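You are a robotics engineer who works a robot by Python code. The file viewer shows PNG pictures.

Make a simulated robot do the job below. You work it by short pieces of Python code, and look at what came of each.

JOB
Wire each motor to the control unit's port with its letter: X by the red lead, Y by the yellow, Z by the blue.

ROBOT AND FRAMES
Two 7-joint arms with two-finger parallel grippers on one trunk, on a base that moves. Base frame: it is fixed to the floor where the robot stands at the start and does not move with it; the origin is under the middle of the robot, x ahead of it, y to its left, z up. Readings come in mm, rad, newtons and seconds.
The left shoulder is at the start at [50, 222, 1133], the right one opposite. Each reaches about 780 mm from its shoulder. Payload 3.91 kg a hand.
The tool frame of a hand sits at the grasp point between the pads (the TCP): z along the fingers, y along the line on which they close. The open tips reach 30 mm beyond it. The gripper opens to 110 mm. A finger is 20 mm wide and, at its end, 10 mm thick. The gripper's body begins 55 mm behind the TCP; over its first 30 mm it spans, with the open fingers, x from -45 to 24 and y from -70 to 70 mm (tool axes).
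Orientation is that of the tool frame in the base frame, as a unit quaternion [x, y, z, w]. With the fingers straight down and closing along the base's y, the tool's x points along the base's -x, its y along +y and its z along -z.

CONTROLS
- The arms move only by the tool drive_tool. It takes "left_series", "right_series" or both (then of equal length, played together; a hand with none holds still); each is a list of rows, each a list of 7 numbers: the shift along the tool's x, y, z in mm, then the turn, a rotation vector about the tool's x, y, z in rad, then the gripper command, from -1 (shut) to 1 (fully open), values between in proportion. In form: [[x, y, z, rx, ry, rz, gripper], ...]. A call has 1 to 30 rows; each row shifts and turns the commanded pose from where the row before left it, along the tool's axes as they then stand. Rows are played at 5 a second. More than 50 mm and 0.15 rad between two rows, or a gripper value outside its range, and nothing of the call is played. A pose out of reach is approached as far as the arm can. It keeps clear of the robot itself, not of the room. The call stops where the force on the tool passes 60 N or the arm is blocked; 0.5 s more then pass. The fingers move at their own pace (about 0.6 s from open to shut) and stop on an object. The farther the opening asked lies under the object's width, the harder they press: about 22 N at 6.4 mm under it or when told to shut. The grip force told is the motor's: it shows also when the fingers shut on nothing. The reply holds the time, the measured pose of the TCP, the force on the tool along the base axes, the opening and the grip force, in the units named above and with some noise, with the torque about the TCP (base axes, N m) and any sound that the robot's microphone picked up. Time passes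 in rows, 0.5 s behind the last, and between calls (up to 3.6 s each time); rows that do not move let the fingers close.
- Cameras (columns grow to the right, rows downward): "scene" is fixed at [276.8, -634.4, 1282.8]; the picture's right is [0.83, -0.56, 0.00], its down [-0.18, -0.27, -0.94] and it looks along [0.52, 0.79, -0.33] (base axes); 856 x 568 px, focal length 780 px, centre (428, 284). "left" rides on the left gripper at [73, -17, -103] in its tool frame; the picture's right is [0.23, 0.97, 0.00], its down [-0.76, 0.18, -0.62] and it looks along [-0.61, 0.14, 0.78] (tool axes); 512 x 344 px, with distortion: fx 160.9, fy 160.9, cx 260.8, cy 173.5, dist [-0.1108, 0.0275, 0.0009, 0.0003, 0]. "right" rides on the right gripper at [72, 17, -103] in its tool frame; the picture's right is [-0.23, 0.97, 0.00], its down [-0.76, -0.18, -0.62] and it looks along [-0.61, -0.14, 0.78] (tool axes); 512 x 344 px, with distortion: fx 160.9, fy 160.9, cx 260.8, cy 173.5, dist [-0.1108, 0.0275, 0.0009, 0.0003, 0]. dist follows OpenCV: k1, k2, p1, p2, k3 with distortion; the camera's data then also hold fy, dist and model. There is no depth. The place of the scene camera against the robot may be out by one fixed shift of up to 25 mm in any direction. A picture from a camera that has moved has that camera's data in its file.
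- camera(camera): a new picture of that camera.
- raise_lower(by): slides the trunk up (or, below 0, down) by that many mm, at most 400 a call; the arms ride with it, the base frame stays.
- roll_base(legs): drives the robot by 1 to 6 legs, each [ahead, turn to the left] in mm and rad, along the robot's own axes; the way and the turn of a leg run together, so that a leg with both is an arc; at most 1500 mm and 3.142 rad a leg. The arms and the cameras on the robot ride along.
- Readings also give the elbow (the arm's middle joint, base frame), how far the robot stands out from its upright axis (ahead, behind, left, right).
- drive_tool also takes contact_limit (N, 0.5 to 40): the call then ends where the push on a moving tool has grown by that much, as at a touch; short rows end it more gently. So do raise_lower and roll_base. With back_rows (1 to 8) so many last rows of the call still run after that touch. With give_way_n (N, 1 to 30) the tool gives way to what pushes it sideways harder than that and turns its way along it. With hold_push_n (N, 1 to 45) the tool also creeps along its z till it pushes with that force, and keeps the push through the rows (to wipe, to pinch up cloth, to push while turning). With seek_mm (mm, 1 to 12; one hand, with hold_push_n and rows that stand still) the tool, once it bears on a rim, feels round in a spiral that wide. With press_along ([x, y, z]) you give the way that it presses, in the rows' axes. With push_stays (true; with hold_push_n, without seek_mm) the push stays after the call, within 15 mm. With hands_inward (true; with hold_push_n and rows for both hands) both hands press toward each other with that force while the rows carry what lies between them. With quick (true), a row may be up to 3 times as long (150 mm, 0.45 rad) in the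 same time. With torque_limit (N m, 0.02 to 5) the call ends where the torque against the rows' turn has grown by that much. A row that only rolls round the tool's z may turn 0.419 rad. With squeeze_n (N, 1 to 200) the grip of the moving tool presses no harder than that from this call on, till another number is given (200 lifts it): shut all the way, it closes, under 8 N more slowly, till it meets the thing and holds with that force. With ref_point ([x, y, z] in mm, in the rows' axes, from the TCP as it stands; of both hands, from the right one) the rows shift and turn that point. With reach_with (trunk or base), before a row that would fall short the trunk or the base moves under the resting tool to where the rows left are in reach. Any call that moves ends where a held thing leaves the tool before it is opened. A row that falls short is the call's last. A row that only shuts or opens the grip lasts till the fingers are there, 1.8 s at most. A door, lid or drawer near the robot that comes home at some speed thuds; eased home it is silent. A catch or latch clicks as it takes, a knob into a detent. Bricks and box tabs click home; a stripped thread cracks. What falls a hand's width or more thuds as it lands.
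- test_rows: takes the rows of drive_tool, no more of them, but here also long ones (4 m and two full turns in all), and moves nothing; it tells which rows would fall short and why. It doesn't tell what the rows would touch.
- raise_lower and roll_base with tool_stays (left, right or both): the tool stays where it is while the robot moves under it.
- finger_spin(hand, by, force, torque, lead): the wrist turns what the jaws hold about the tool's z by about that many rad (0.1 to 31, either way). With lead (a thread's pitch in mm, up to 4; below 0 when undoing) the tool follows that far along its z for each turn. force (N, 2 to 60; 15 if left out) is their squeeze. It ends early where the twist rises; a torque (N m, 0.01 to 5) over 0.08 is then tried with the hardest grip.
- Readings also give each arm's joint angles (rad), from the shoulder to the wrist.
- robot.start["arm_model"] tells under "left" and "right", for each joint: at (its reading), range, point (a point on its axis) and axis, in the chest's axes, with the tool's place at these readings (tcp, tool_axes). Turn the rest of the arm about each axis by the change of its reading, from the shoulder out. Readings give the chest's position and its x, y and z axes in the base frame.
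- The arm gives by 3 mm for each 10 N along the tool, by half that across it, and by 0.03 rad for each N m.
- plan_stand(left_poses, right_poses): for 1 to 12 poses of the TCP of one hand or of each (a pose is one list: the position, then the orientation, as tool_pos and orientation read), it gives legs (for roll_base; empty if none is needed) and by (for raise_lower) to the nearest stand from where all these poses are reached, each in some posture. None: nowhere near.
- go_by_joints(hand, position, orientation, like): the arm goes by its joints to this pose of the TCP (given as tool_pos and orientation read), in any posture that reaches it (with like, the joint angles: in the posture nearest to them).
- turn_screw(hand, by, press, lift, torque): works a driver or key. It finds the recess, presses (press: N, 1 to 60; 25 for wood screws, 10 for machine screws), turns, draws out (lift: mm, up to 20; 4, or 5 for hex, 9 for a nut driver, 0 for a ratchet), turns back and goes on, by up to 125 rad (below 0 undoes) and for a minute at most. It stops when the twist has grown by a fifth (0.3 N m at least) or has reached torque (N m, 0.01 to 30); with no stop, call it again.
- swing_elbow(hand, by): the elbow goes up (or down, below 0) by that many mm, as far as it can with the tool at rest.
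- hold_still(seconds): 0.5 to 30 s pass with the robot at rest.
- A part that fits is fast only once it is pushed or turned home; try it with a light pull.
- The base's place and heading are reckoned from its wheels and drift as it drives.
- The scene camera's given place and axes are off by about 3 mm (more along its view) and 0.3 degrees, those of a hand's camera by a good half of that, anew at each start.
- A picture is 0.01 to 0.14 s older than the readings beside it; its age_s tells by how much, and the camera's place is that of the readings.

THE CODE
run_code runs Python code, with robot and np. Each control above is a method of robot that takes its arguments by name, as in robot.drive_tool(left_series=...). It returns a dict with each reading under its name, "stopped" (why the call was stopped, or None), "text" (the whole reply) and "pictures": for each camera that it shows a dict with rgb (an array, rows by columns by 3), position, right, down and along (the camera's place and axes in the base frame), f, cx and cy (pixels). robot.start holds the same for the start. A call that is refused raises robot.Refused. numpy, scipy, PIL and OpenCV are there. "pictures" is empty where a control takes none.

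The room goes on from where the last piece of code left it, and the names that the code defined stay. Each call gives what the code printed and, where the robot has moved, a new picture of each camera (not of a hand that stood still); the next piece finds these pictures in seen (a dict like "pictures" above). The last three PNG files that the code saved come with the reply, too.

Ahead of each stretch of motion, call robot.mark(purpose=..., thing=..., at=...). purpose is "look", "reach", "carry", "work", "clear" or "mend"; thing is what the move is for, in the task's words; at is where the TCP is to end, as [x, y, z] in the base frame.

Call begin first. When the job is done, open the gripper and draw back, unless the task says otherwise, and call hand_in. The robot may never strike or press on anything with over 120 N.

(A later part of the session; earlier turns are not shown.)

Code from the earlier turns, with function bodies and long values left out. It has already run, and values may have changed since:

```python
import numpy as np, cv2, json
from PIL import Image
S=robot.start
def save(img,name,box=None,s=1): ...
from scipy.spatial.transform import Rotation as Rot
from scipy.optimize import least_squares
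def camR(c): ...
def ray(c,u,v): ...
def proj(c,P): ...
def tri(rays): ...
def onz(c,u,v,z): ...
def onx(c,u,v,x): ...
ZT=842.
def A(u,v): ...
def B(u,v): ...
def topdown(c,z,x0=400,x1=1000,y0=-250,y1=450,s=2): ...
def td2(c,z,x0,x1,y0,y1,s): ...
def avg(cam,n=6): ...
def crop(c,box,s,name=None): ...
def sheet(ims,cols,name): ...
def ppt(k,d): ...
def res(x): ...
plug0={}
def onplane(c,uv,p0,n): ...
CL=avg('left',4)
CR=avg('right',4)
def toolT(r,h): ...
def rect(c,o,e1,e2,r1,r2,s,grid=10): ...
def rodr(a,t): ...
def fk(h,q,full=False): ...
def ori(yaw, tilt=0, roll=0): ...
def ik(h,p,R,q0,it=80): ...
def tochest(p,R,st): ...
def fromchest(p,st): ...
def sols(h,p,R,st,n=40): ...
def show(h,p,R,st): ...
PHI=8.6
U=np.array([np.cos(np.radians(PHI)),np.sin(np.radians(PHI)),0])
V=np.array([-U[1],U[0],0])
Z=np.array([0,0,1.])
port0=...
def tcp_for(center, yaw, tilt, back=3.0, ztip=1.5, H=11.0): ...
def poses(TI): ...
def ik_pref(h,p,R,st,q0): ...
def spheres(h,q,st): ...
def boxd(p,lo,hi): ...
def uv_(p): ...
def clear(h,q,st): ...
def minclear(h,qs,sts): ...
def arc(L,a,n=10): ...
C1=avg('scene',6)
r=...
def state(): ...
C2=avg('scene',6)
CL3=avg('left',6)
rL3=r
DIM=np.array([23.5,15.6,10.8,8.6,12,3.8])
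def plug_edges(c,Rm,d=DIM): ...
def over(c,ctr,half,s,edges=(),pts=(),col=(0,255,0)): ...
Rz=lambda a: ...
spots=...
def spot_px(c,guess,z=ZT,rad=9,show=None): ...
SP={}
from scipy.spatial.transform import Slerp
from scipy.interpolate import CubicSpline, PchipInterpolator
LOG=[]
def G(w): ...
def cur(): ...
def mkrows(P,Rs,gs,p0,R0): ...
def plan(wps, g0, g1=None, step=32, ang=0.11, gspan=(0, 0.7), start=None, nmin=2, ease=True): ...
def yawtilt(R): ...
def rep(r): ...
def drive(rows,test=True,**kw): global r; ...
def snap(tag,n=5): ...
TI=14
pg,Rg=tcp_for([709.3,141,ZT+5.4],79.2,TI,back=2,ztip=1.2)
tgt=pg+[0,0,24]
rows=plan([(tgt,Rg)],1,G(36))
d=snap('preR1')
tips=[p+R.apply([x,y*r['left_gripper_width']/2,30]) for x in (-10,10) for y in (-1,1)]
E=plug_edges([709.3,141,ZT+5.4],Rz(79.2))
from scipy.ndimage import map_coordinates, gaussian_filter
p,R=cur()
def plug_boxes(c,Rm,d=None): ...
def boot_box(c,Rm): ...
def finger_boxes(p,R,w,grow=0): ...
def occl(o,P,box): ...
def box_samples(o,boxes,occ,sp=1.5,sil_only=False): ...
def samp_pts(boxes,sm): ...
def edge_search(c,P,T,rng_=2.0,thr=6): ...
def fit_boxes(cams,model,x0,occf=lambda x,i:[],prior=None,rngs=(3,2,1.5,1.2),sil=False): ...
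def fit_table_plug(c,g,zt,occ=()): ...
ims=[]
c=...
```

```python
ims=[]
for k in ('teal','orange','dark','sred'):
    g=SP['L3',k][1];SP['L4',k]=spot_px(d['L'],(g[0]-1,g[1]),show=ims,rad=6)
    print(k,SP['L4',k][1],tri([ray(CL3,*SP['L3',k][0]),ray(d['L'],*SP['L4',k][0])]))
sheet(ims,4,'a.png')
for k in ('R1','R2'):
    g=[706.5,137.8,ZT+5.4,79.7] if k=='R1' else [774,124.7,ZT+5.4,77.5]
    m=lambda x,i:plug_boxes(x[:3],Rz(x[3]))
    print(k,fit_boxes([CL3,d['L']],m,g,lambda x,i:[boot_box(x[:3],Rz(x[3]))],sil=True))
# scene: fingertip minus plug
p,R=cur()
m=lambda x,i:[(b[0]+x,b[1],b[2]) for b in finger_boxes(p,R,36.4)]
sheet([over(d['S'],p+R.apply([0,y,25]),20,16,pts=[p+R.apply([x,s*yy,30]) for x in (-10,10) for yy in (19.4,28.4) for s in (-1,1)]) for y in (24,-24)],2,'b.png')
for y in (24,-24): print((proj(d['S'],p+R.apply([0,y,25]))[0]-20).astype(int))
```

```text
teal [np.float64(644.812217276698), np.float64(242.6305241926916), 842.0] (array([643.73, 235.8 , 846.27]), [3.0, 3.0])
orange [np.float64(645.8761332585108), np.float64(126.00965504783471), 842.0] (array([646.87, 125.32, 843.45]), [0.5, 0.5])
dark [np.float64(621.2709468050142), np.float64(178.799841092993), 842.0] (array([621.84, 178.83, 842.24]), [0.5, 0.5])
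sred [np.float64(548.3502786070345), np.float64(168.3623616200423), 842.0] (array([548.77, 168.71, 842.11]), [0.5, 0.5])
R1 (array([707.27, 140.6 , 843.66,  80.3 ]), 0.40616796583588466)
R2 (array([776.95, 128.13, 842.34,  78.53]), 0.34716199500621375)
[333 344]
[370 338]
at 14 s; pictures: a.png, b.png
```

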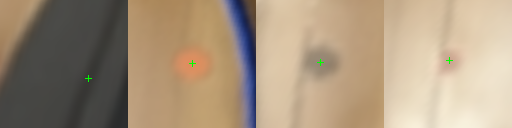

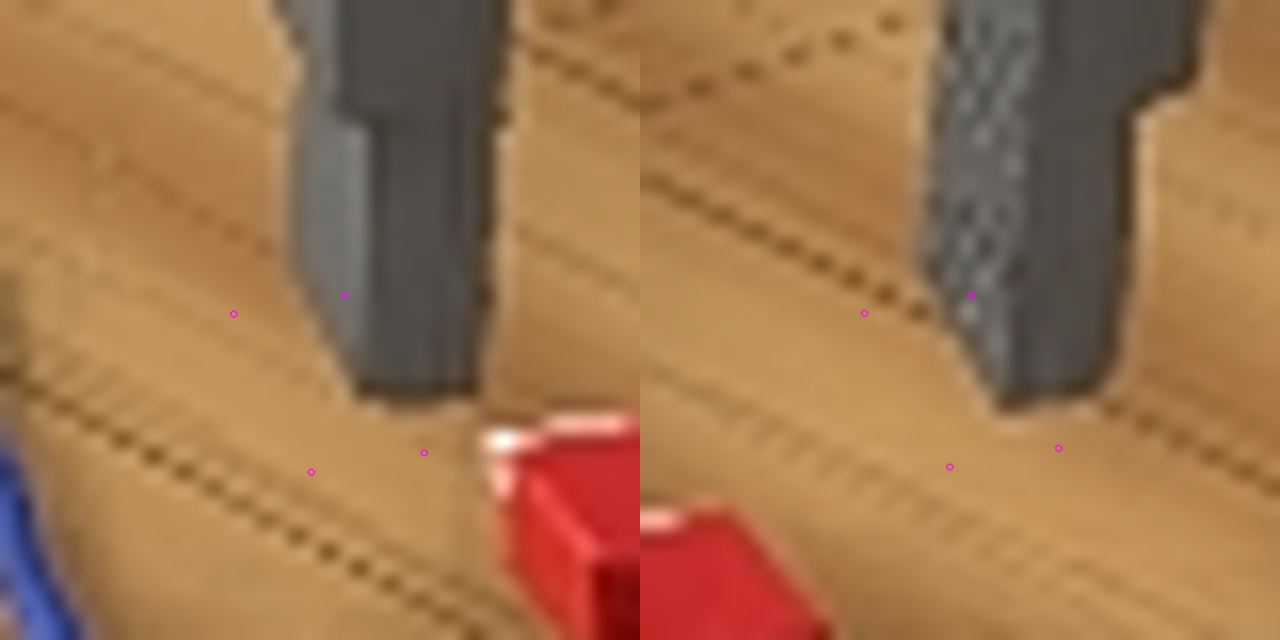

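```python
pg,Rg=tcp_for([706.7,138,ZT+5.4],79.7,TI,back=2,ztip=0.6,H=10.8);print(pg)
p,R=cur()
rows=mkrows([pg+[0,0,12],pg+[0,0,4],pg+[0,0,1.5],pg],[Rg]*4,[G(30),G(28),G(28),G(28)],p,R)
drive(rows,contact_limit=4)
d=snap('atR1')
p,R=cur();tips=[p+R.apply([x,y*r['left_gripper_width']/2,30]) for x in (-10,10) for y in (-1,1)]
print('low corner z',min(t[2] for t in tips))
x,e=fit_table_plug(d['L'],[706.7,138,79.7],ZT,finger_boxes(p,R,r['left_gripper_width'],1));print(x,e)
E=plug_edges([x[0],x[1],ZT+5.4],Rz(x[2]))
sheet([over(d['L'],p+R.apply([0,0,30]),36,10,E,tips),over(d['S'],p+R.apply([0,0,30]),36,10)],2,'a.png')
```

```text
[705.04 128.89 874.13]
t 15.3 stop None | p [704.4 129.7 874.1] ytr [80.01 13.87 -0.09] F [0.1, -0.4, 0.3] T [0.0, 0.02, 0.01] w 28.2 gf 0.0
   q [1.789, 0.855, -2.105, 2.039, 1.44, -1.403, 2.787] elbow [621.9, 341.3, 1169.4] chest [279.7, -31.8, 1133.8] {"left joints allow a turn about the tool's z of": [5.76, -0.175]}
low corner z 842.5544027253203
[707.38 139.24  78.94] 0.3725722932231283
at 15 s; pictures: scene, left, a.png
```

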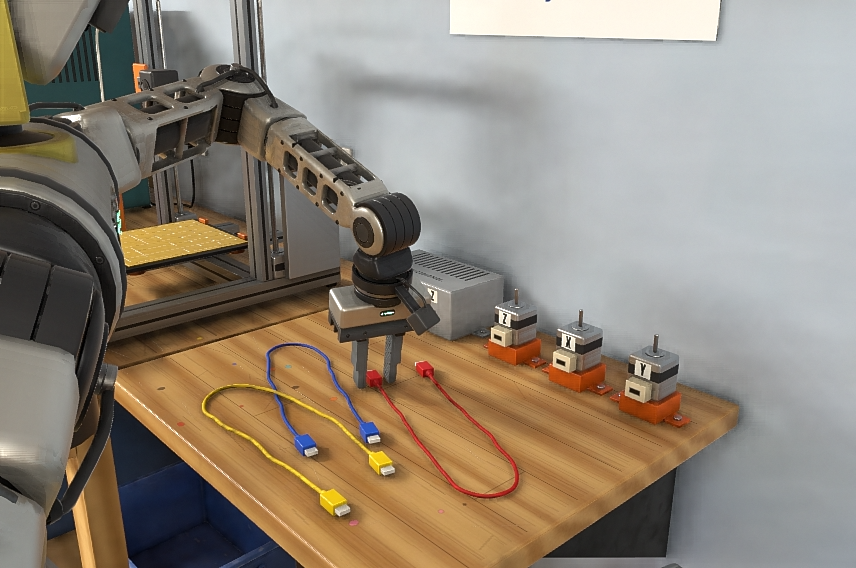

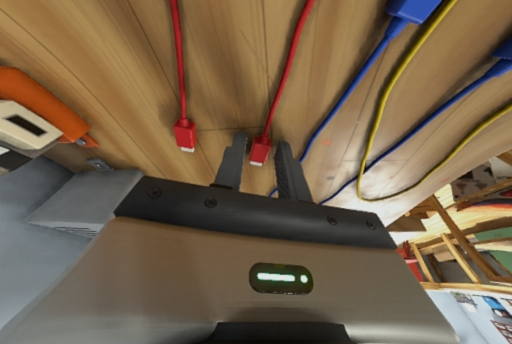

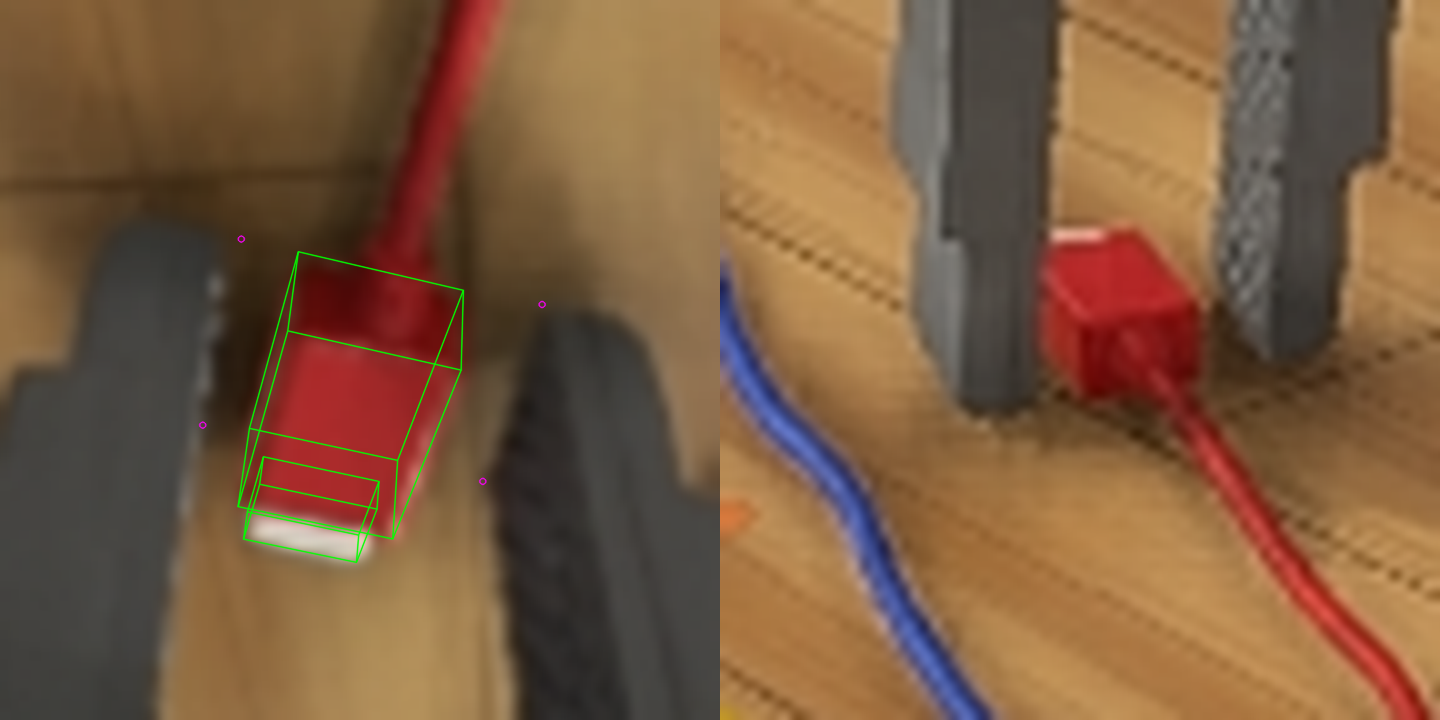

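```python
drive([[0,0,0,0,0,0,-1]],test=False)
dg=snap('gripR1',4)
pG,RG=cur()
def tool_for(plugc,yaw,off):  # off: plug centre in the tool frame
    R=ori(yaw,TI);return np.array(plugc)-R.apply(off),R
x,e=fit_table_plug(dg['L'],[707,139,80],ZT,finger_boxes(pG,RG,r['left_gripper_width'],1));print(x,e)
off=RG.inv().apply(np.array([x[0],x[1],ZT+5.4])-pG);print('off',off)
SH=np.array([-7,-5.4,0])
port={k:np.array(v)+SH for k,v in port0.items()}
if 11<r['left_gripper_width']<18:
    pt,Rt=tool_for(port['bX']-U*(20.4+22),PHI,off)
    robot.mark(purpose='carry',thing='red lead, to control unit port X',at=tool_for(port['bX']-U*12,PHI,off)[0].tolist())
    rows=plan([(pG+[1,4,22],ori(79,TI)),(np.array([738,255,915]),ori(40,TI)),(pt-U*18+[0,-8,3],ori(PHI+3,TI)),(pt,Rt)],-1,step=30);print(len(rows),pt)
    drive(rows)
    d=snap('pre_bX')
    p,R=cur()
    ims=[over(dg['L'],pG+RG.apply([0,0,30]),36,10,plug_edges([x[0],x[1],ZT+5.4],Rz(x[2]))),over(d['L'],p+R.apply([-10,0,30]),36,10,plug_edges(p+R.apply(off),Rz(yawtilt(R)[0])),[port['bX']])]
    sheet(ims,2,'a.png')
    over(d['S'],port['bX']-U*20,40,12).save('b.png')
```

```text
t 16.4 stop None | p [704.4 129.8 874.2] ytr [80.01 13.87 -0.09] F [-0.1, 0.0, 0.0] T [0.01, 0.0, 0.01] w 15.1 gf 22.4
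   q [1.789, 0.855, -2.105, 2.039, 1.44, -1.403, 2.787] elbow [621.9, 341.3, 1169.4] chest [279.7, -31.8, 1133.8] {'left_mean force': [-0.15, 0.27, 0.16], 'right_mean force': [-0.19, 0.0, -0.1], "left joints allow a turn about the tool's z of": [5.76, -0.175]}
[706.94 139.65  80.38] 0.3244078402219799
off [-3.42 -0.75 28.45]
14 [789.68 339.47 901.78]
t 20.2 stop None | p [790.1 339.5 901.9] ytr [ 8.78 14.17 -0.05] F [0.1, -0.3, 0.3] T [0.01, 0.04, 0.02] w 15.1 gf 21.8
   q [1.927, 1.461, -2.114, 1.763, 1.414, -1.183, 0.702] elbow [485.2, 455.3, 1139.9] chest [279.8, -31.8, 1133.6] {"left joints allow a turn about the tool's z of": [3.665, -2.269]}
at 21 s; pictures: scene, left, a.png, b.png
```

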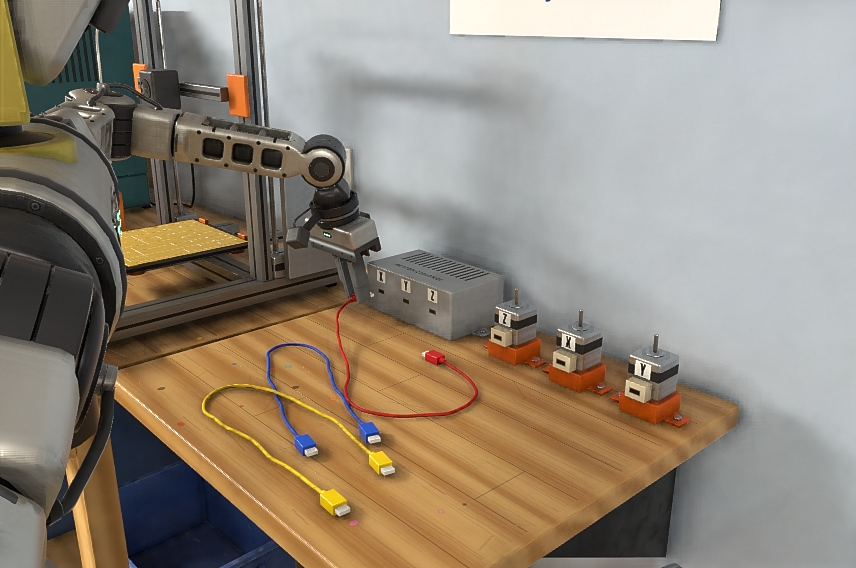

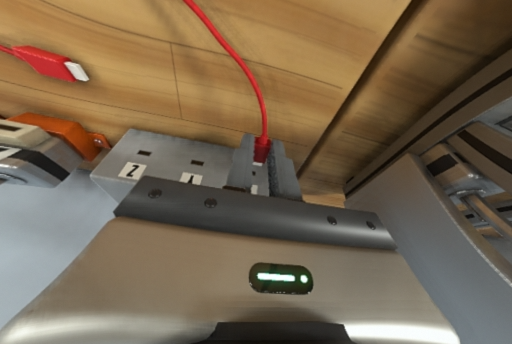

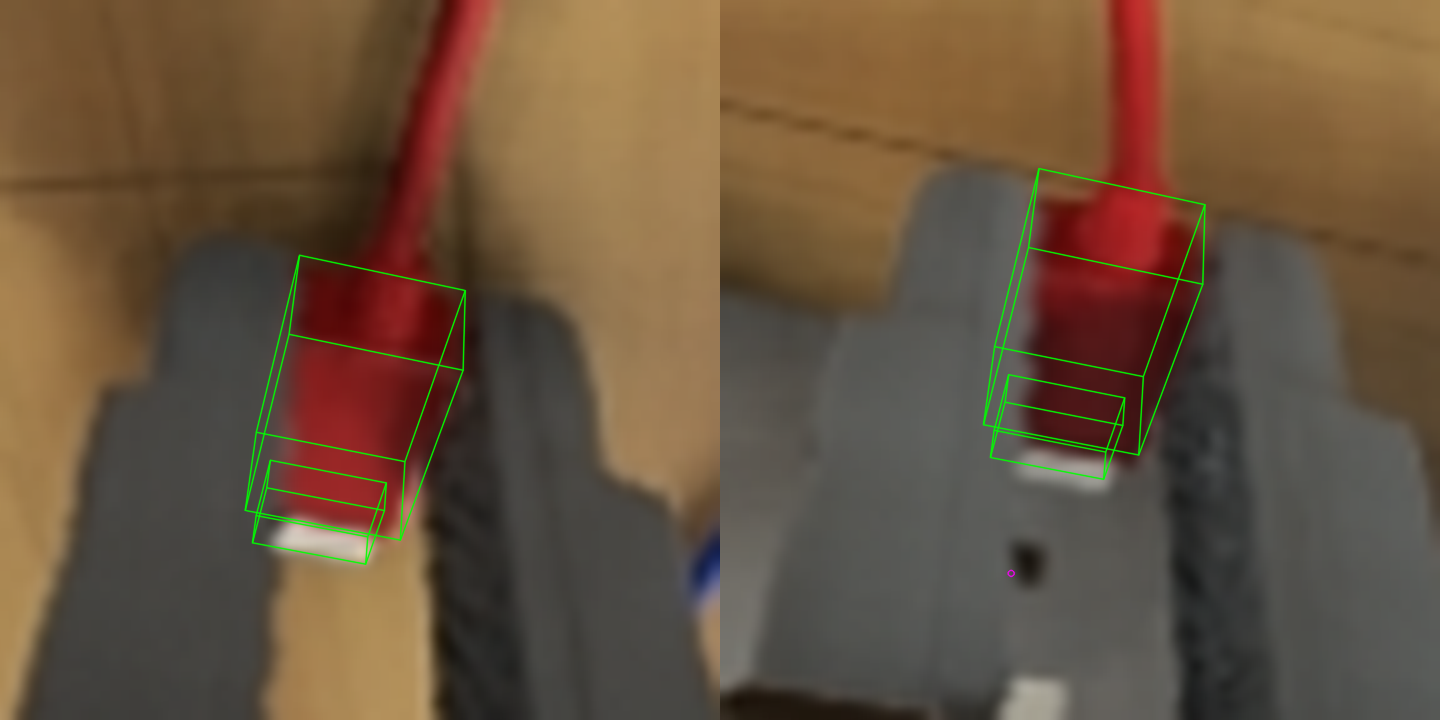

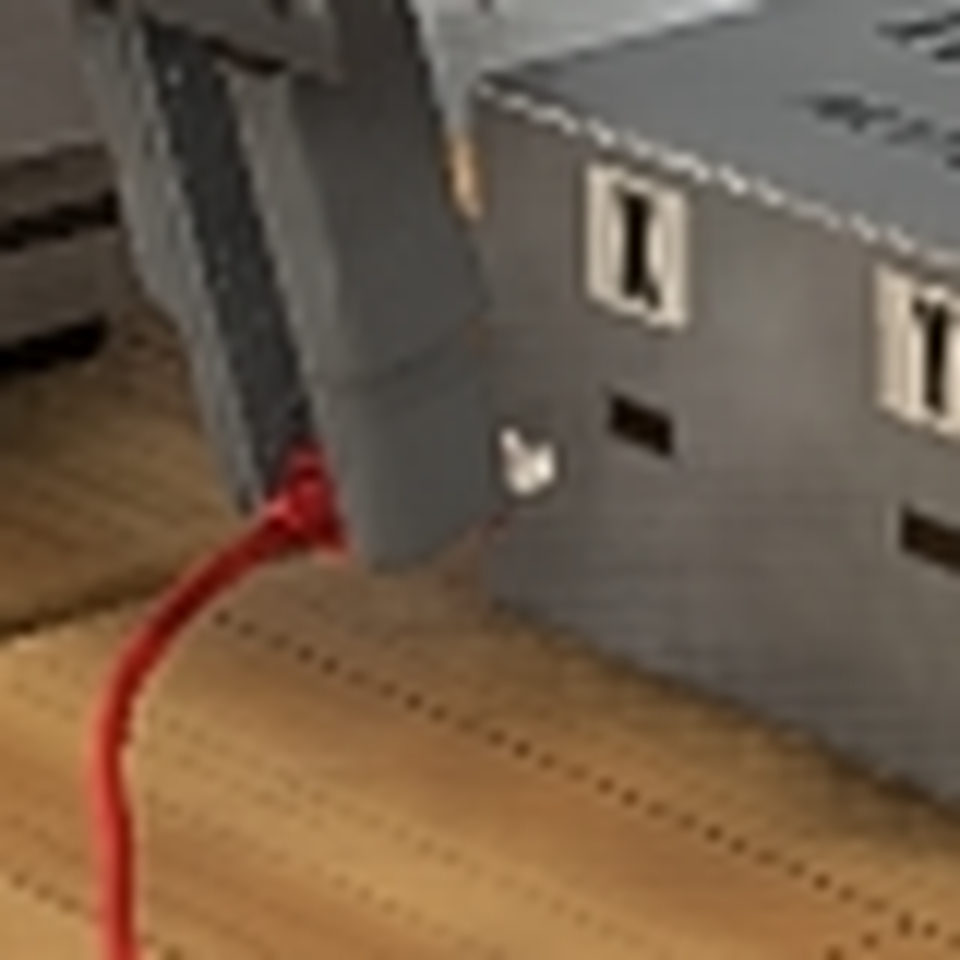

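```python
box=(240,122,290,182)
sheet([crop(dg['L'],box,14),crop(d['L'],box,14)],2,'a.png')
def port_px(c,g,half=(9,6),show=None):
    # centre of the dark slot on the face through g
    s=6;im=np.array(rect(c,g,-V,-Z,(-half[0]-4,half[0]+4),(-half[1]-2,half[1]+2),s,0)).astype(np.float32)
    gr=gaussian_filter(im.mean(2),2);bg=np.median(gr);mn=gr.min();m=(gr<(bg+mn)/2).astype(np.uint8)
    n,lb=cv2.connectedComponents(m);m=lb==lb[np.unravel_index(gr.argmin(),gr.shape)]
    yy,xx=np.nonzero(m);a=xx.mean()/s-half[0]-4;b=yy.mean()/s-half[1]-2
    if show is not None:
        im=im.astype(np.uint8).copy();cv2.drawMarker(im,(int(xx.mean()),int(yy.mean())),(0,255,0),cv2.MARKER_CROSS,8,1);show.append(Image.fromarray(im).resize((im.shape[1]*2,im.shape[0]*2)))
    P=np.array(g)-a*V-b*Z;return proj(c,P)[0],P,(xx.std()/s*12**.5,yy.std()/s*12**.5)
ims=[]
for k in ('bX','bY','bZ'):
    print(k,'L',port_px(d['L'],port[k],show=ims)); print(k,'S',port_px(C1,np.array(port0[k]),show=ims))
sheet(ims,2,'b.png')
crop(d['L'],(80,110,320,215),6,'c.png')
p,R=cur();c=d['L'];print(R.inv().apply(c['position']-p), Rot.from_matrix(R.inv().as_matrix()@camR(c).T).as_euler('xyz',degrees=True))
c=dg['L'];print(RG.inv().apply(c['position']-pG), Rot.from_matrix(RG.inv().as_matrix()@camR(c).T).as_euler('xyz',degrees=True))
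```

```text
bX L (array([253.86, 173.31]), array([841.52, 348.45, 873.08]), (np.float64(3.0681623581646593), np.float64(4.749015733221465)))
bX S (array([381.39, 291.49]), array([848.82, 351.85, 874.5 ]), (np.float64(11.911023443270048), np.float64(5.067410270172233)))
bY L (array([197.21, 162.85]), array([851.18, 284.3 , 873.26]), (np.float64(13.170277844687954), np.float64(5.245074354166029)))
bY S (array([406.03, 301.25]), array([857.52, 294.08, 874.48]), (np.float64(12.743750548694575), np.float64(5.221139935409596)))
bZ L (array([144.36, 153.12]), array([860.16, 225.21, 873.39]), (np.float64(13.018536315399409), np.float64(5.1170233048166835)))
bZ S (array([432.43, 311.7 ]), array([866.27, 236.47, 874.42]), (np.float64(12.64072042081289), np.float64(5.162059757676992)))
[  71.17  -17.02 -104.91] [-38.55  -0.2   76.85]
[  72.45  -17.43 -104.29] [-38.55  -0.23  76.79]
at 21 s; pictures: a.png, b.png, c.png
```

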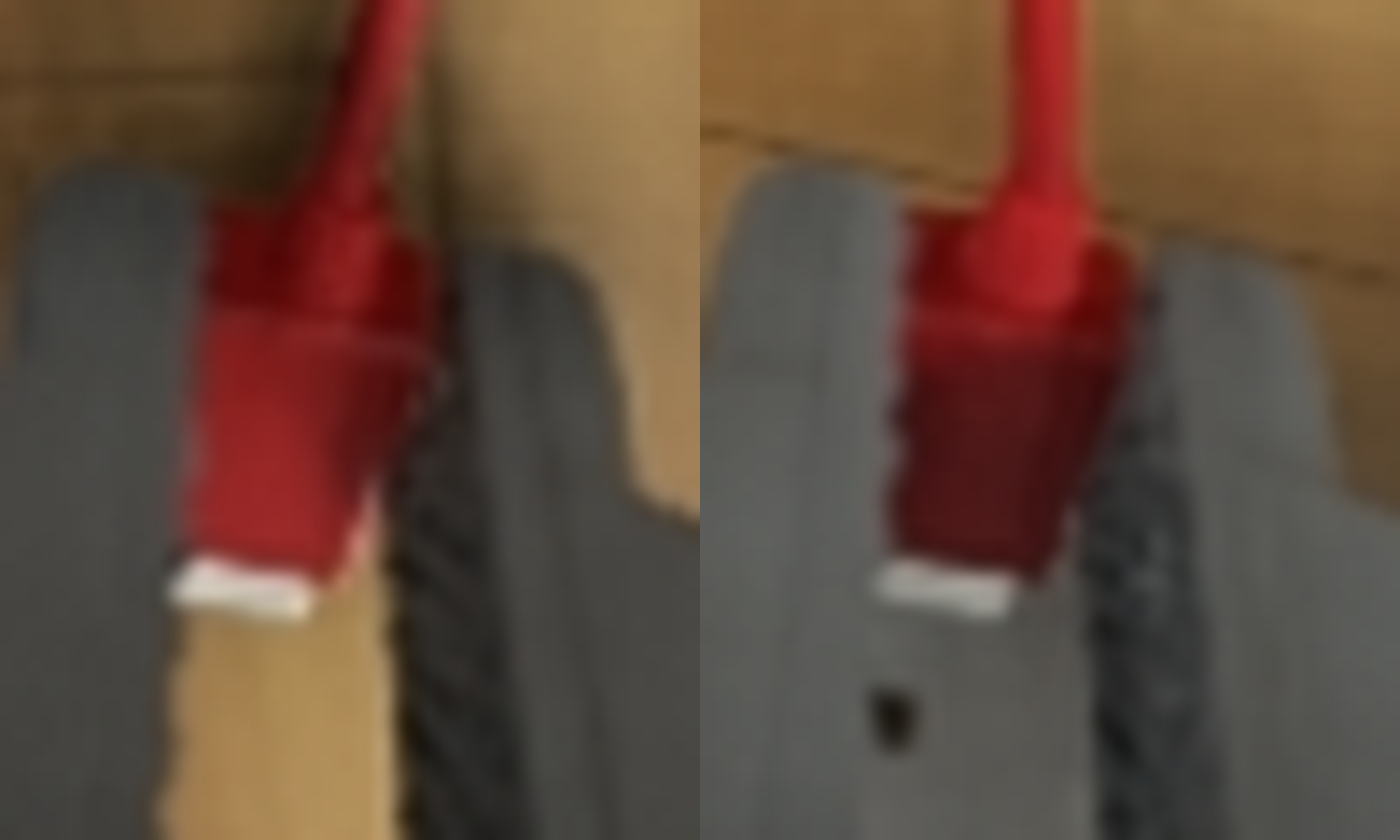

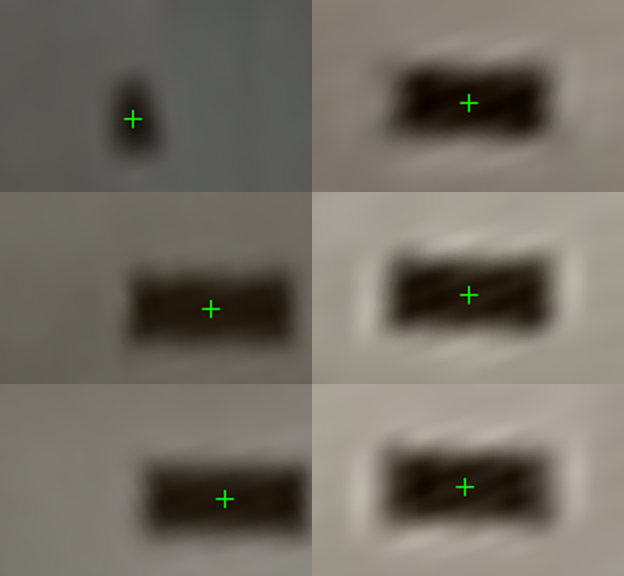

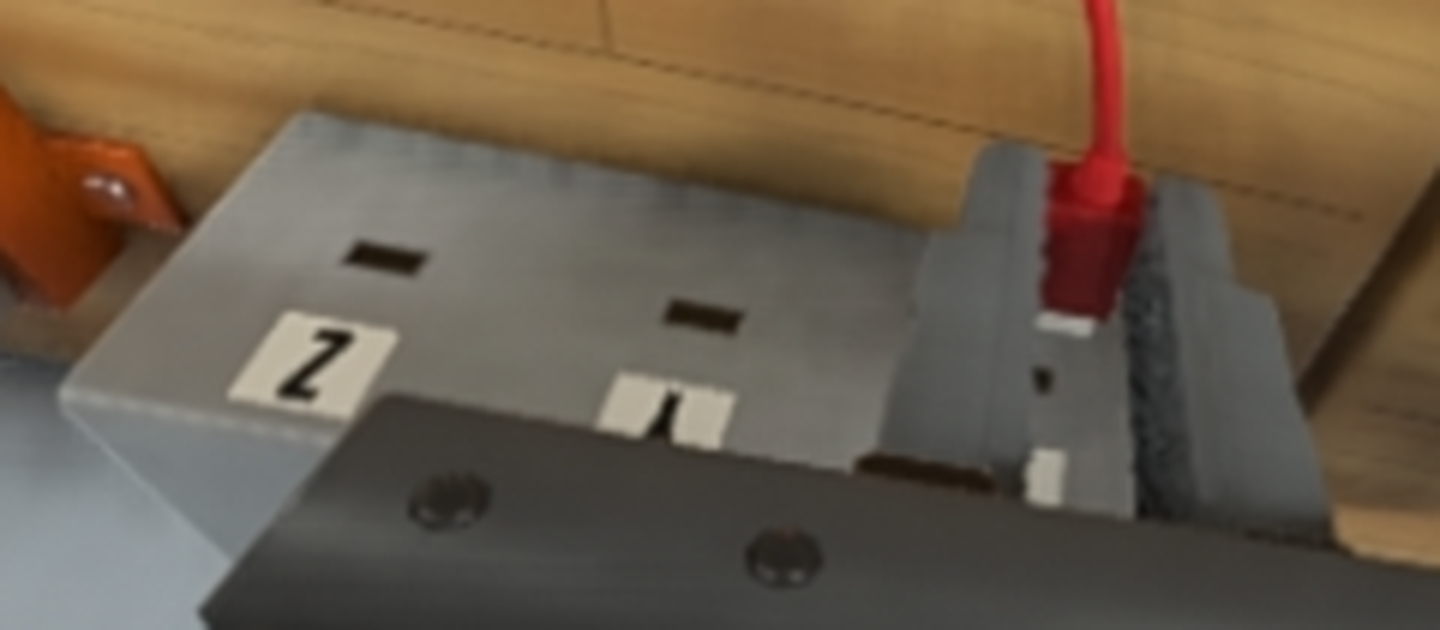

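```python
MT=np.array([72.4,-17.3,-103.9]);MR=Rot.from_euler('xyz',[-38.55,-0.1,76.83],degrees=True)
def hcam(d):
    p,R=toolT(d['r'],'left');c=dict(d['L']);M=(R*MR).as_matrix()
    c['position']=p+R.apply(MT);c['right'],c['down'],c['along']=M.T;return c
def scam(d,sh=None):
    c=dict(d['S']);c['position']=np.array(c['position'])+(SH if sh is None else sh);return c
# plug in tool frame, from the table picture and from the carried picture
def fit_inhand(d,off0,prior=(3,1,0.3,1,1)):
    c=hcam(d);p,R=toolT(d['r'],'left');yaw=yawtilt(R)[0];B=Rz(yaw)
    c0=p+R.apply(off0);Rp=lambda x:(R*ori(0,TI).inv()).as_matrix()@Rot.from_euler('zy',[x[3],x[4]],degrees=True).as_matrix()
    m=lambda x,i:plug_boxes(c0+B@x[:3],Rp(x))
    x,e=fit_boxes([c],m,np.zeros(5),lambda x,i:[(c0+B@x[:3]-B[:,0]*(DIM[0]/2+10),B,np.array([10,4,4.]))]+finger_boxes(p,R,d['r']['left_gripper_width']-2.4,0.3),prior=prior,rngs=(2,1.5,1.2))
    return R.inv().apply(c0+B@x[:3]-p),x,e,Rp(x)
o1,x,e,Rp=fit_inhand(dg,off+[1,0,0]);print('table',o1,x,e,(pG+RG.apply(o1))[2]-ZT)
ims=[over(hcam(dg),pG+RG.apply(o1),24,14,plug_edges(pG+RG.apply(o1),Rp))]
p,R=cur();o2,x,e,Rp=fit_inhand(d,o1);print('air',o2,x,e)
ims.append(over(hcam(d),p+R.apply(o2),24,14,plug_edges(p+R.apply(o2),Rp)))
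sheet(ims,2,'a.png')
c=hcam(d)
pix={k:port_px(c,port[k]-4*V)[0] for k in ('bY','bZ')}
print(pix)
for du in (-4,-2,0,2,4):
    a,b=[onplane(c,pix[k],port['bY']+du*U,U) for k in ('bY','bZ')];print(du,a,b,np.linalg.norm(a-b),a+(a-b))
sheet([over(scam(d),p+R.apply(o2)+15*U,18,20,plug_edges(p+R.apply(o2),Rp)),over(scam(d),p+R.apply(o2)+15*U,18,20)],2,'b.png')
print((proj(scam(d),p+R.apply(o2)+15*U)[0]-18).astype(int))
```

```text
table [-3.24 -0.68 28.65] [ 0.84  0.06  0.   -0.11 -0.19] 0.3462439850242176 5.162749518196392
air [-3.87 -0.88 28.87] [ 0.66 -0.2  -0.06  0.68  2.19] 0.29319397072819103
{'bY': array([197.22, 162.84]), 'bZ': array([144.34, 153.12])}
-4 [847.08 284.64 874.18] [855.83 226.81 874.3 ] 58.48359238952803 [838.34 342.47 874.05]
-2 [849.16 284.32 872.63] [858.02 225.69 872.76] 59.29743027338793 [840.29 342.95 872.51]
0 [851.23 283.99 871.09] [860.22 224.56 871.22] 60.1112681572478 [842.24 343.43 870.97]
2 [853.3  283.67 869.55] [862.41 223.43 869.68] 60.92510604110768 [844.19 343.91 869.42]
4 [855.37 283.35 868.01] [864.6  222.3  868.14] 61.73894392496758 [846.14 344.39 867.88]
[349 277]
at 21 s; pictures: a.png, b.png
```

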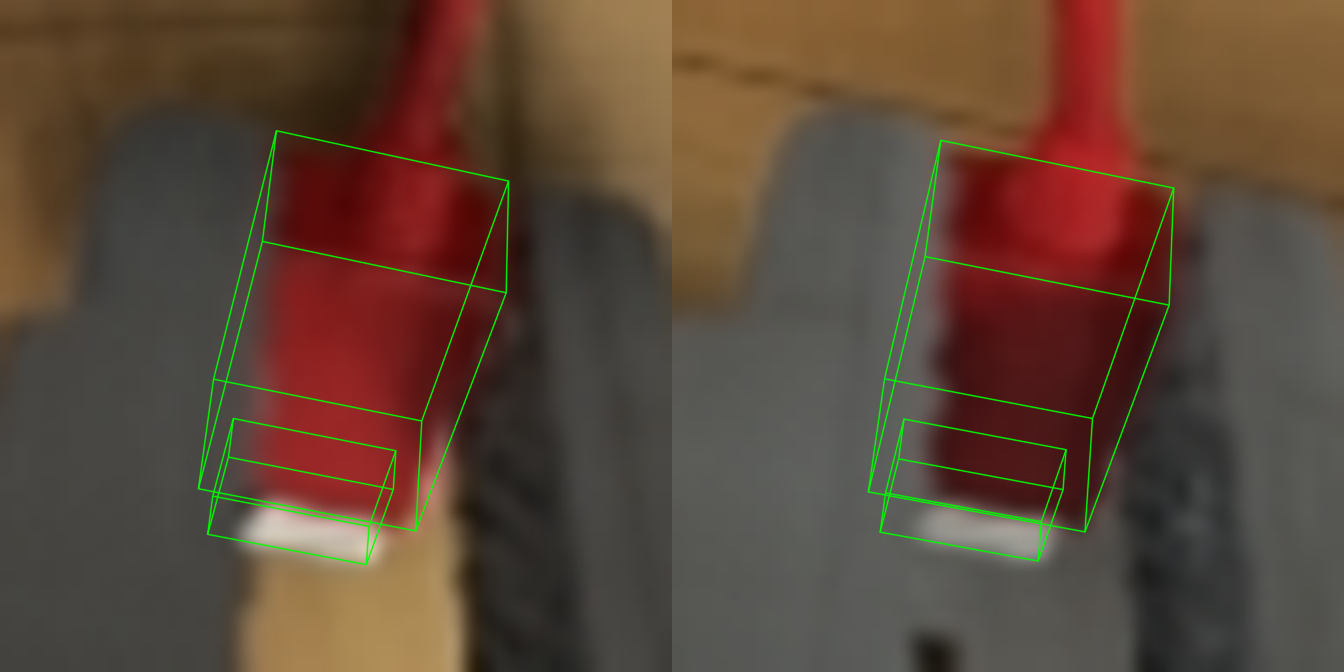

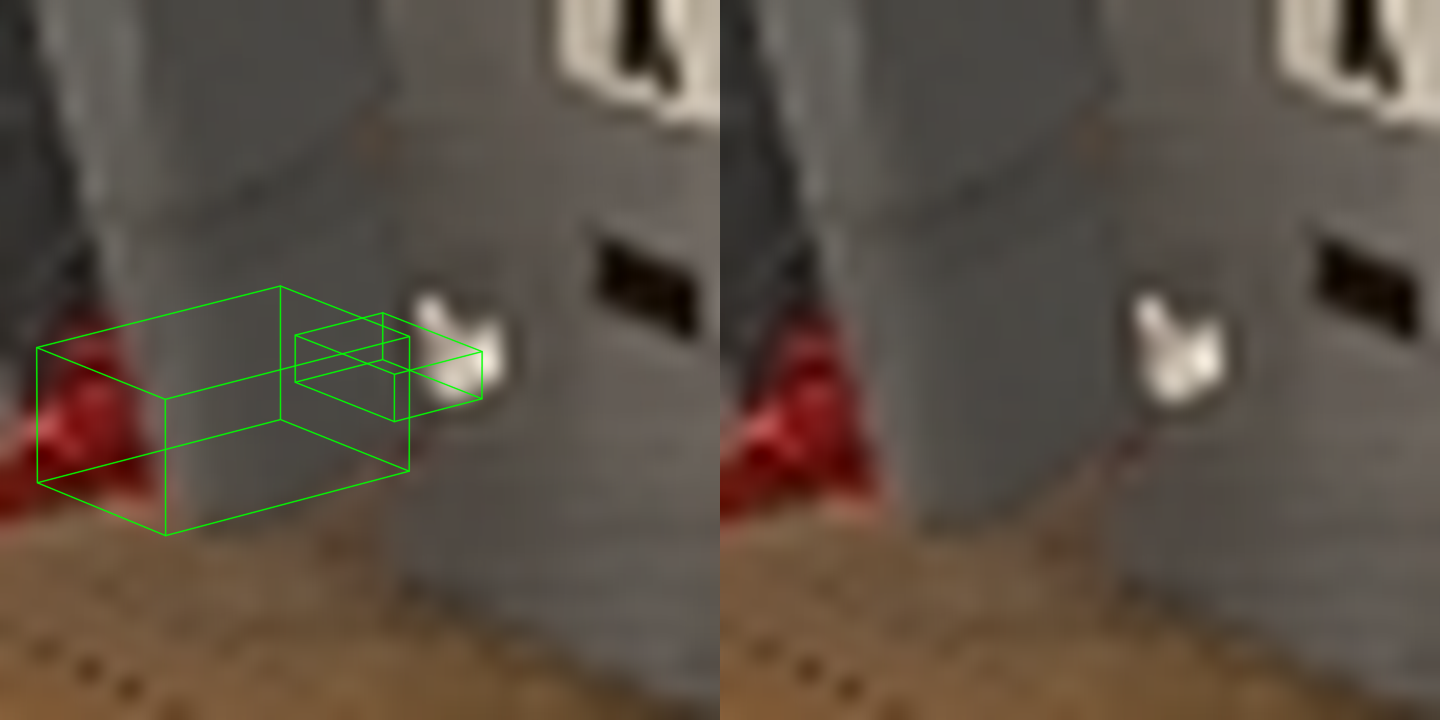

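```python
DIM=np.array([23.6,15.8,10.8,8.6,12,4.3]);NOSE=DIM[0]/2+DIM[3]
port['bX']=np.array([837.5,342.3,874.7]);off=np.array([-3.4,-0.2,28.7])
def nose(rr=None,o=None):
    p,R=toolT(rr or r,'left');return p+R.apply(off if o is None else o)+(R*ori(0,TI).inv()).apply([NOSE,0,0])
def uvz(v): return np.array([v@U,v@V,v[2]])
pt,Rt=tool_for(port['bX']-U*(NOSE+5),PHI,off)
drive(plan([(pt,Rt)],-1,step=8,nmin=2))
print('nose-port',uvz(nose()-port['bX']))
d=snap('near_bX')
def port_edges(P,w=12.7,h=5.15):
    Q=[P+a*w/2*V+b*h/2*Z for a,b in ((1,1),(1,-1),(-1,-1),(-1,1))];return [(Q[i],Q[(i+1)%4]) for i in range(4)]
def view_ins(d,k,name='a.png'):
    p,R=toolT(d['r'],'left');E=plug_edges(p+R.apply(off),(R*ori(0,TI).inv()).as_matrix())[12:]+port_edges(port[k]);ct=(nose(d['r'])+port[k])/2
    sheet([over(hcam(d),ct,15,16,E),over(hcam(d),ct,15,16),over(scam(d),ct,15,16,E),over(scam(d),ct,15,16)],2,name)
view_ins(d,'bX')
c=hcam(d)
pix={k:port_px(c,port['bX']-s*58.4*V)[1] for k,s in (('bY',1),('bZ',2))};print(pix,np.linalg.norm(pix['bY']-pix['bZ']),2*pix['bY']-pix['bZ'])
```

```text
t 24.8 stop None | p [799.3 337.6 900.6] ytr [ 8.22 13.61  0.17] F [0.4, -0.2, -1.1] T [-0.02, 0.01, -0.01] w 15.1 gf 22.0
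   q [1.911, 1.415, -2.11, 1.716, 1.438, -1.176, 0.686] elbow [500.0, 445.8, 1144.0] chest [279.8, -31.9, 1133.6] {"left joints allow a turn about the tool's z of": [3.665, -2.269]}
nose-port [-8.02  0.75 -1.34]
{'bY': array([846.06, 285.68, 873.42]), 'bZ': array([854.86, 227.52, 873.44])} 58.829898046469424 [837.27 343.85 873.4 ]
at 25 s; pictures: scene, left, a.png
```

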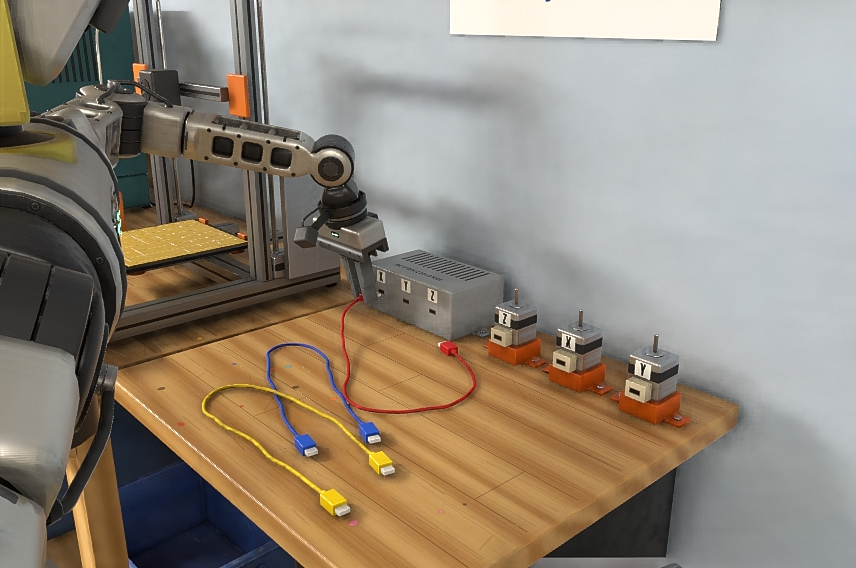

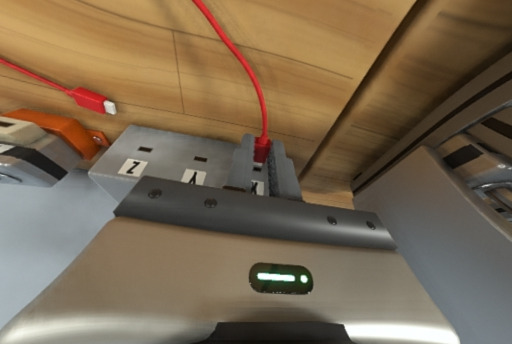

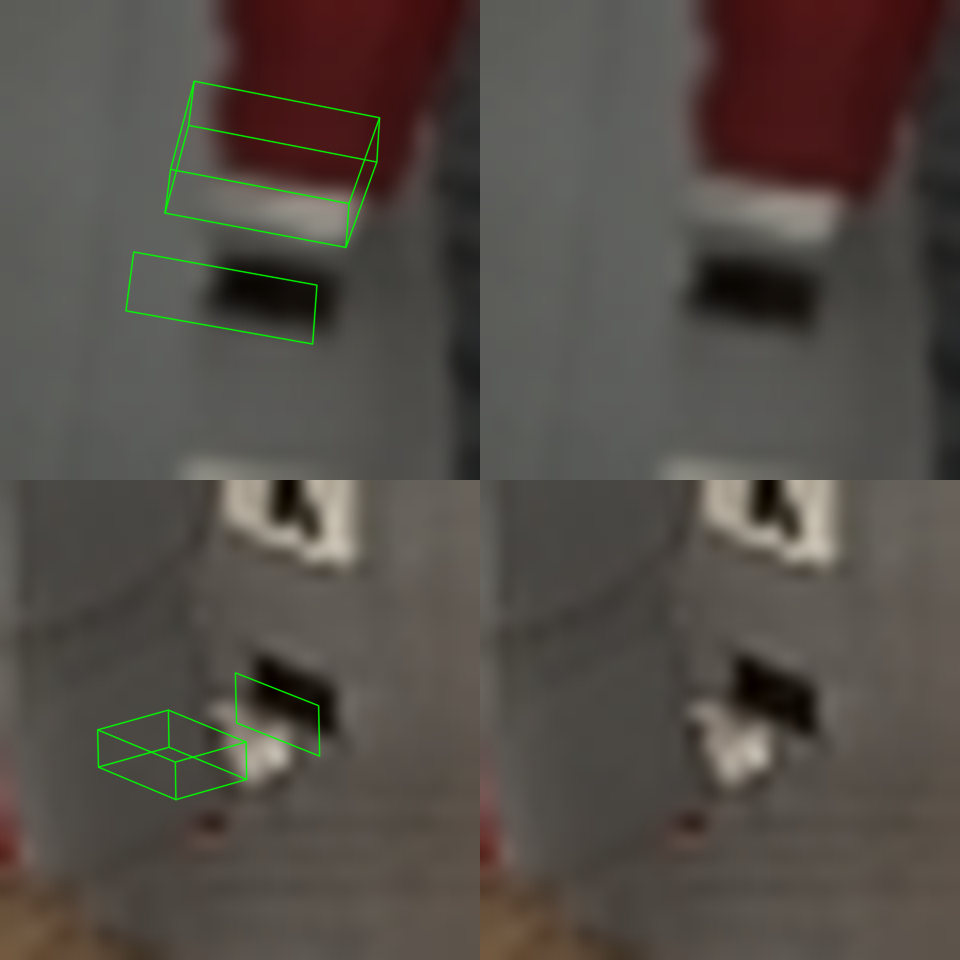

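```python
def fkw(rr):
    q=np.array(rr['left_joint angles']);p,R=fk('left',q);Rc=Rot.from_matrix(np.array(rr['chest axes']).T)
    return Rc.apply(p)+rr['chest position'],Rc*Rot.from_matrix(R)
def cam_tool(d):
    c=d['L'];R=Rot.from_matrix(camR(c).T)*MR.inv();return np.array(c['position'])-R.apply(MT),R
for e in LOG:
    p,R=toolT(e['r'],'left');pf,Rf=fkw(e['r']);pc_,Rc=cam_tool(e)
    print(e['tag'].ljust(8),'read',p,yawtilt(R),'| fk-read',pf-p,yawtilt(Rf)-yawtilt(R),'| cam-read',pc_-p,yawtilt(Rc)-yawtilt(R))
for e in LOG[-2:]:
    c=e['L']
    pix={k:port_px(c,port['bX']-s*58.4*V)[1] for k,s in (('bY',1),('bZ',2))};print(pix,np.linalg.norm(pix['bY']-pix['bZ']),2*pix['bY']-pix['bZ'])
    c=hcam(e)
    pix={k:port_px(c,port['bX']-s*58.4*V)[1] for k,s in (('bY',1),('bZ',2))};print('  ',pix,np.linalg.norm(pix['bY']-pix['bZ']),2*pix['bY']-pix['bZ'])
print(pt)
```

```text
hover    read [ 711.1  120.8 1005. ] [78.95 13.89 -0.13] | fk-read [-1.01 -0.7  -0.13] [-0.06  0.06  0.24] | cam-read [-0.02 -1.36 -1.03] [ 0.02 -0.04  0.23]
preR1    read [707.5 130.2 898.8] [79.   14.09  0.3 ] | fk-read [-0.59 -0.14 -0.37] [ 0.03 -0.   -0.06] | cam-read [-0.49 -0.07 -0.59] [ 0.05 -0.08  0.01]
atR1     read [704.4 129.7 874.1] [80.01 13.87 -0.09] | fk-read [-0.65 -1.06 -0.47] [-0.06 -0.02 -0.12] | cam-read [ 0.29 -0.15  0.38] [ 0.01  0.03 -0.13]
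gripR1   read [704.4 129.8 874.2] [80.01 13.87 -0.09] | fk-read [-0.65 -1.16 -0.57] [-0.06 -0.02 -0.12] | cam-read [ 0.29 -0.16  0.37] [ 0.01  0.02 -0.13]
pre_bX   read [790.1 339.5 901.9] [ 8.78 14.17 -0.05] | fk-read [-0.63 -0.32 -0.15] [-0.05 -0.03 -0.17] | cam-read [0.97 0.24 1.29] [-0.04  0.02 -0.09]
near_bX  read [799.3 337.6 900.6] [ 8.22 13.61  0.17] | fk-read [ 0.55 -1.12  0.59] [-0.02  0.04 -0.02] | cam-read [ 2.03 -0.02  0.7 ] [-0.08  0.04  0.04]
{'bY': array([846.15, 285.1 , 876.99]), 'bZ': array([854.79, 227.95, 877.18])} 57.79596119153919 [837.51 342.24 876.8 ]
   {'bY': array([846.2 , 284.78, 874.84]), 'bZ': array([854.89, 227.3 , 874.99])} 58.130677672766836 [837.51 342.25 874.69]
{'bY': array([846.03, 285.91, 875.73]), 'bZ': array([854.7 , 228.55, 875.63])} 58.01084101991075 [837.35 343.27 875.82]
   {'bY': array([846.06, 285.68, 873.42]), 'bZ': array([854.86, 227.52, 873.44])} 58.829898046469424 [837.27 343.85 873.4 ]
[802.23 337.17 901.72]
at 25 s; pictures: none, as the robot has not moved
```

```python
d1,d2=LOG[-2],LOG[-1]
def match(im1,im2,box,guess,mask=None):
    x0,y0,x1,y1=box;yy,xx=np.mgrid[y0:y1,x0:x1].astype(float)
    g1=gaussian_filter(im1.astype(float),(0.6,0.6,0));g2=gaussian_filter(im2.astype(float),(0.6,0.6,0))
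    T=g1[y0:y1,x0:x1]
    def rs(x): return (np.stack([map_coordinates(g2[...,k],[yy+x[1],xx+x[0]],order=3) for k in range(3)],-1)*x[2]+x[3]-T).ravel()
    f=least_squares(rs,[*guess,1,0],loss='soft_l1',f_scale=5);return f.x,np.std(f.fun)
for box in ((347,294,358,303),(350,270,360,292),(340,222,365,245)):
    print(box,match(d1['S']['rgb'],d2['S']['rgb'],box,(7,-0.3)))
for e in (d1,d2):
    p,R=toolT(e['r'],'left');print(uvz(nose(e['r'])-port['bX']),proj(scam(e),[nose(e['r']),p+R.apply([15,0,28]),p+R.apply([0,0,0]),p+R.apply([10,-40,-80])]).round(2).tolist())
sheet([crop(e['S'],(340,275,395,312),13) for e in (d1,d2)],2,'a.png')
```

```text
(347, 294, 358, 303) (array([ 6.83, -0.45,  1.01, -2.03]), np.float64(8.999865461844191))
(350, 270, 360, 292) (array([ 7.06, -0.16,  0.95,  2.51]), np.float64(2.8443192524866094))
(340, 222, 365, 245) (array([ 8.01, -0.05,  1.  , -0.78]), np.float64(2.7455240624677257))
[-16.56   4.19   0.27] [[370.2, 294.27], [350.13, 302.56], [353.56, 282.04], [352.57, 242.9]]
[-8.02  0.75 -1.34] [[375.99, 294.53], [355.91, 302.51], [359.6, 282.09], [359.21, 242.96]]
at 25 s; pictures: a.png
```

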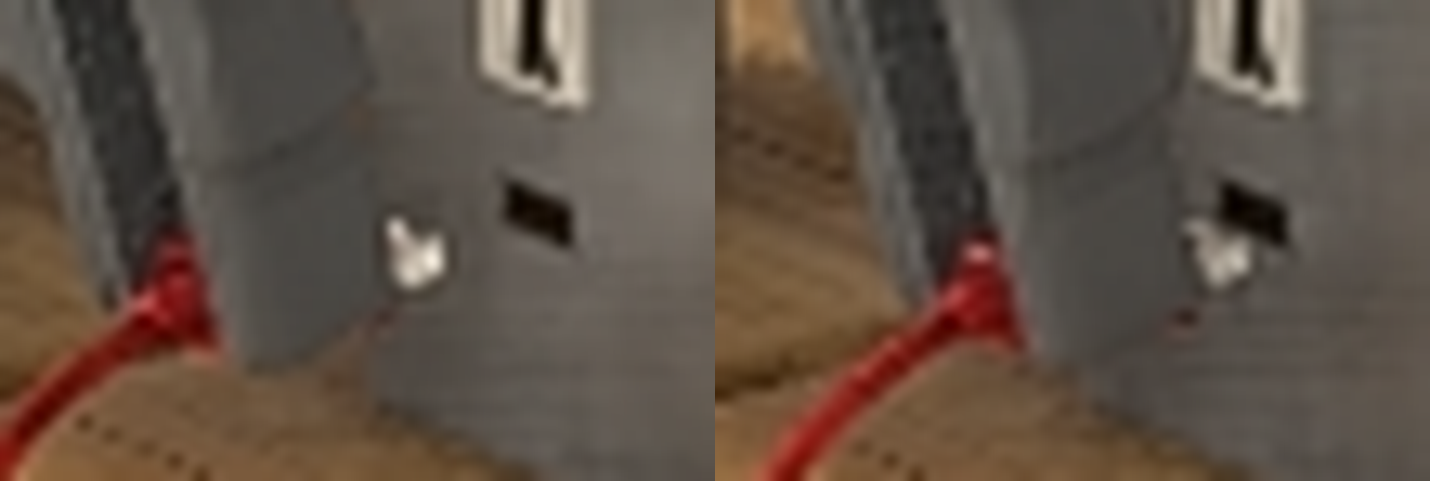

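```python
n0=nose();mouth=n0+5.9*U+0.4*V+2.4*Z;print(mouth)
def at_depth(mouth,s,yaw=None): return tool_for(mouth+U*(s-NOSE),PHI if yaw is None else yaw,off)
robot.mark(purpose='work',thing='red lead, plug into control unit port X',at=at_depth(mouth,8.6)[0].tolist())
p,R=cur()
W=[at_depth(mouth,s) for s in (-4,-2,0,2,4,6,8,9.5)]
drive(mkrows([w[0] for w in W],[w[1] for w in W],[-1]*len(W),p,R),contact_limit=5)
print(r['text'][:300]);print('nose-mouth',uvz(nose()-mouth))
d=snap('ins_bX');view_ins(d,'bX')
```

```text
[835.23 343.12 875.76]
t 26.9 stop stopped in row 6 (left hand): the force on the tool changed by as much as was asked; the commanded pose now lies on the row's line, as far along as the tool got | p [808.5 338.6 903.2] ytr [ 8.78 14.17 -0.05] F [-0.9, -0.3, -1.2] T [0.02, 0.01, 0.03] w 15.1 gf 22.2
   q [1.902, 1.396, -2.101, 1.686, 1.449, -1.166, 0.682] elbow [502.3, 445.8, 1144.9] chest [279.7, -31.8, 1133.5] {"left joints allow a turn about the tool's z of": [3.665, -2.269], 'stopped in row 6 (left hand)': "the force on the tool changed by as much as was asked; the commanded pose now lies on the row's line, as far along as the tool got"}
clock: 26.9
left_tool_pos: [808.5, 338.6, 903.2]
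left_orientation: [-0.076, 0.989, 0.009, 0.123]
left_wrist_force: [-0.9, -0.3, -1.2]
left_torque: [0.02, 0.01, 0.03]
left_gripper_width: 15.1
left_grip_force: 22.2
left_joint angles: [1.902, 1.396, -2.101, 1.686, 1.449, -1.166, 0.682]
left_elbow: [502
nose-mouth [ 3.62 -0.6   0.5 ]
at 27 s; pictures: scene, left, a.png
```

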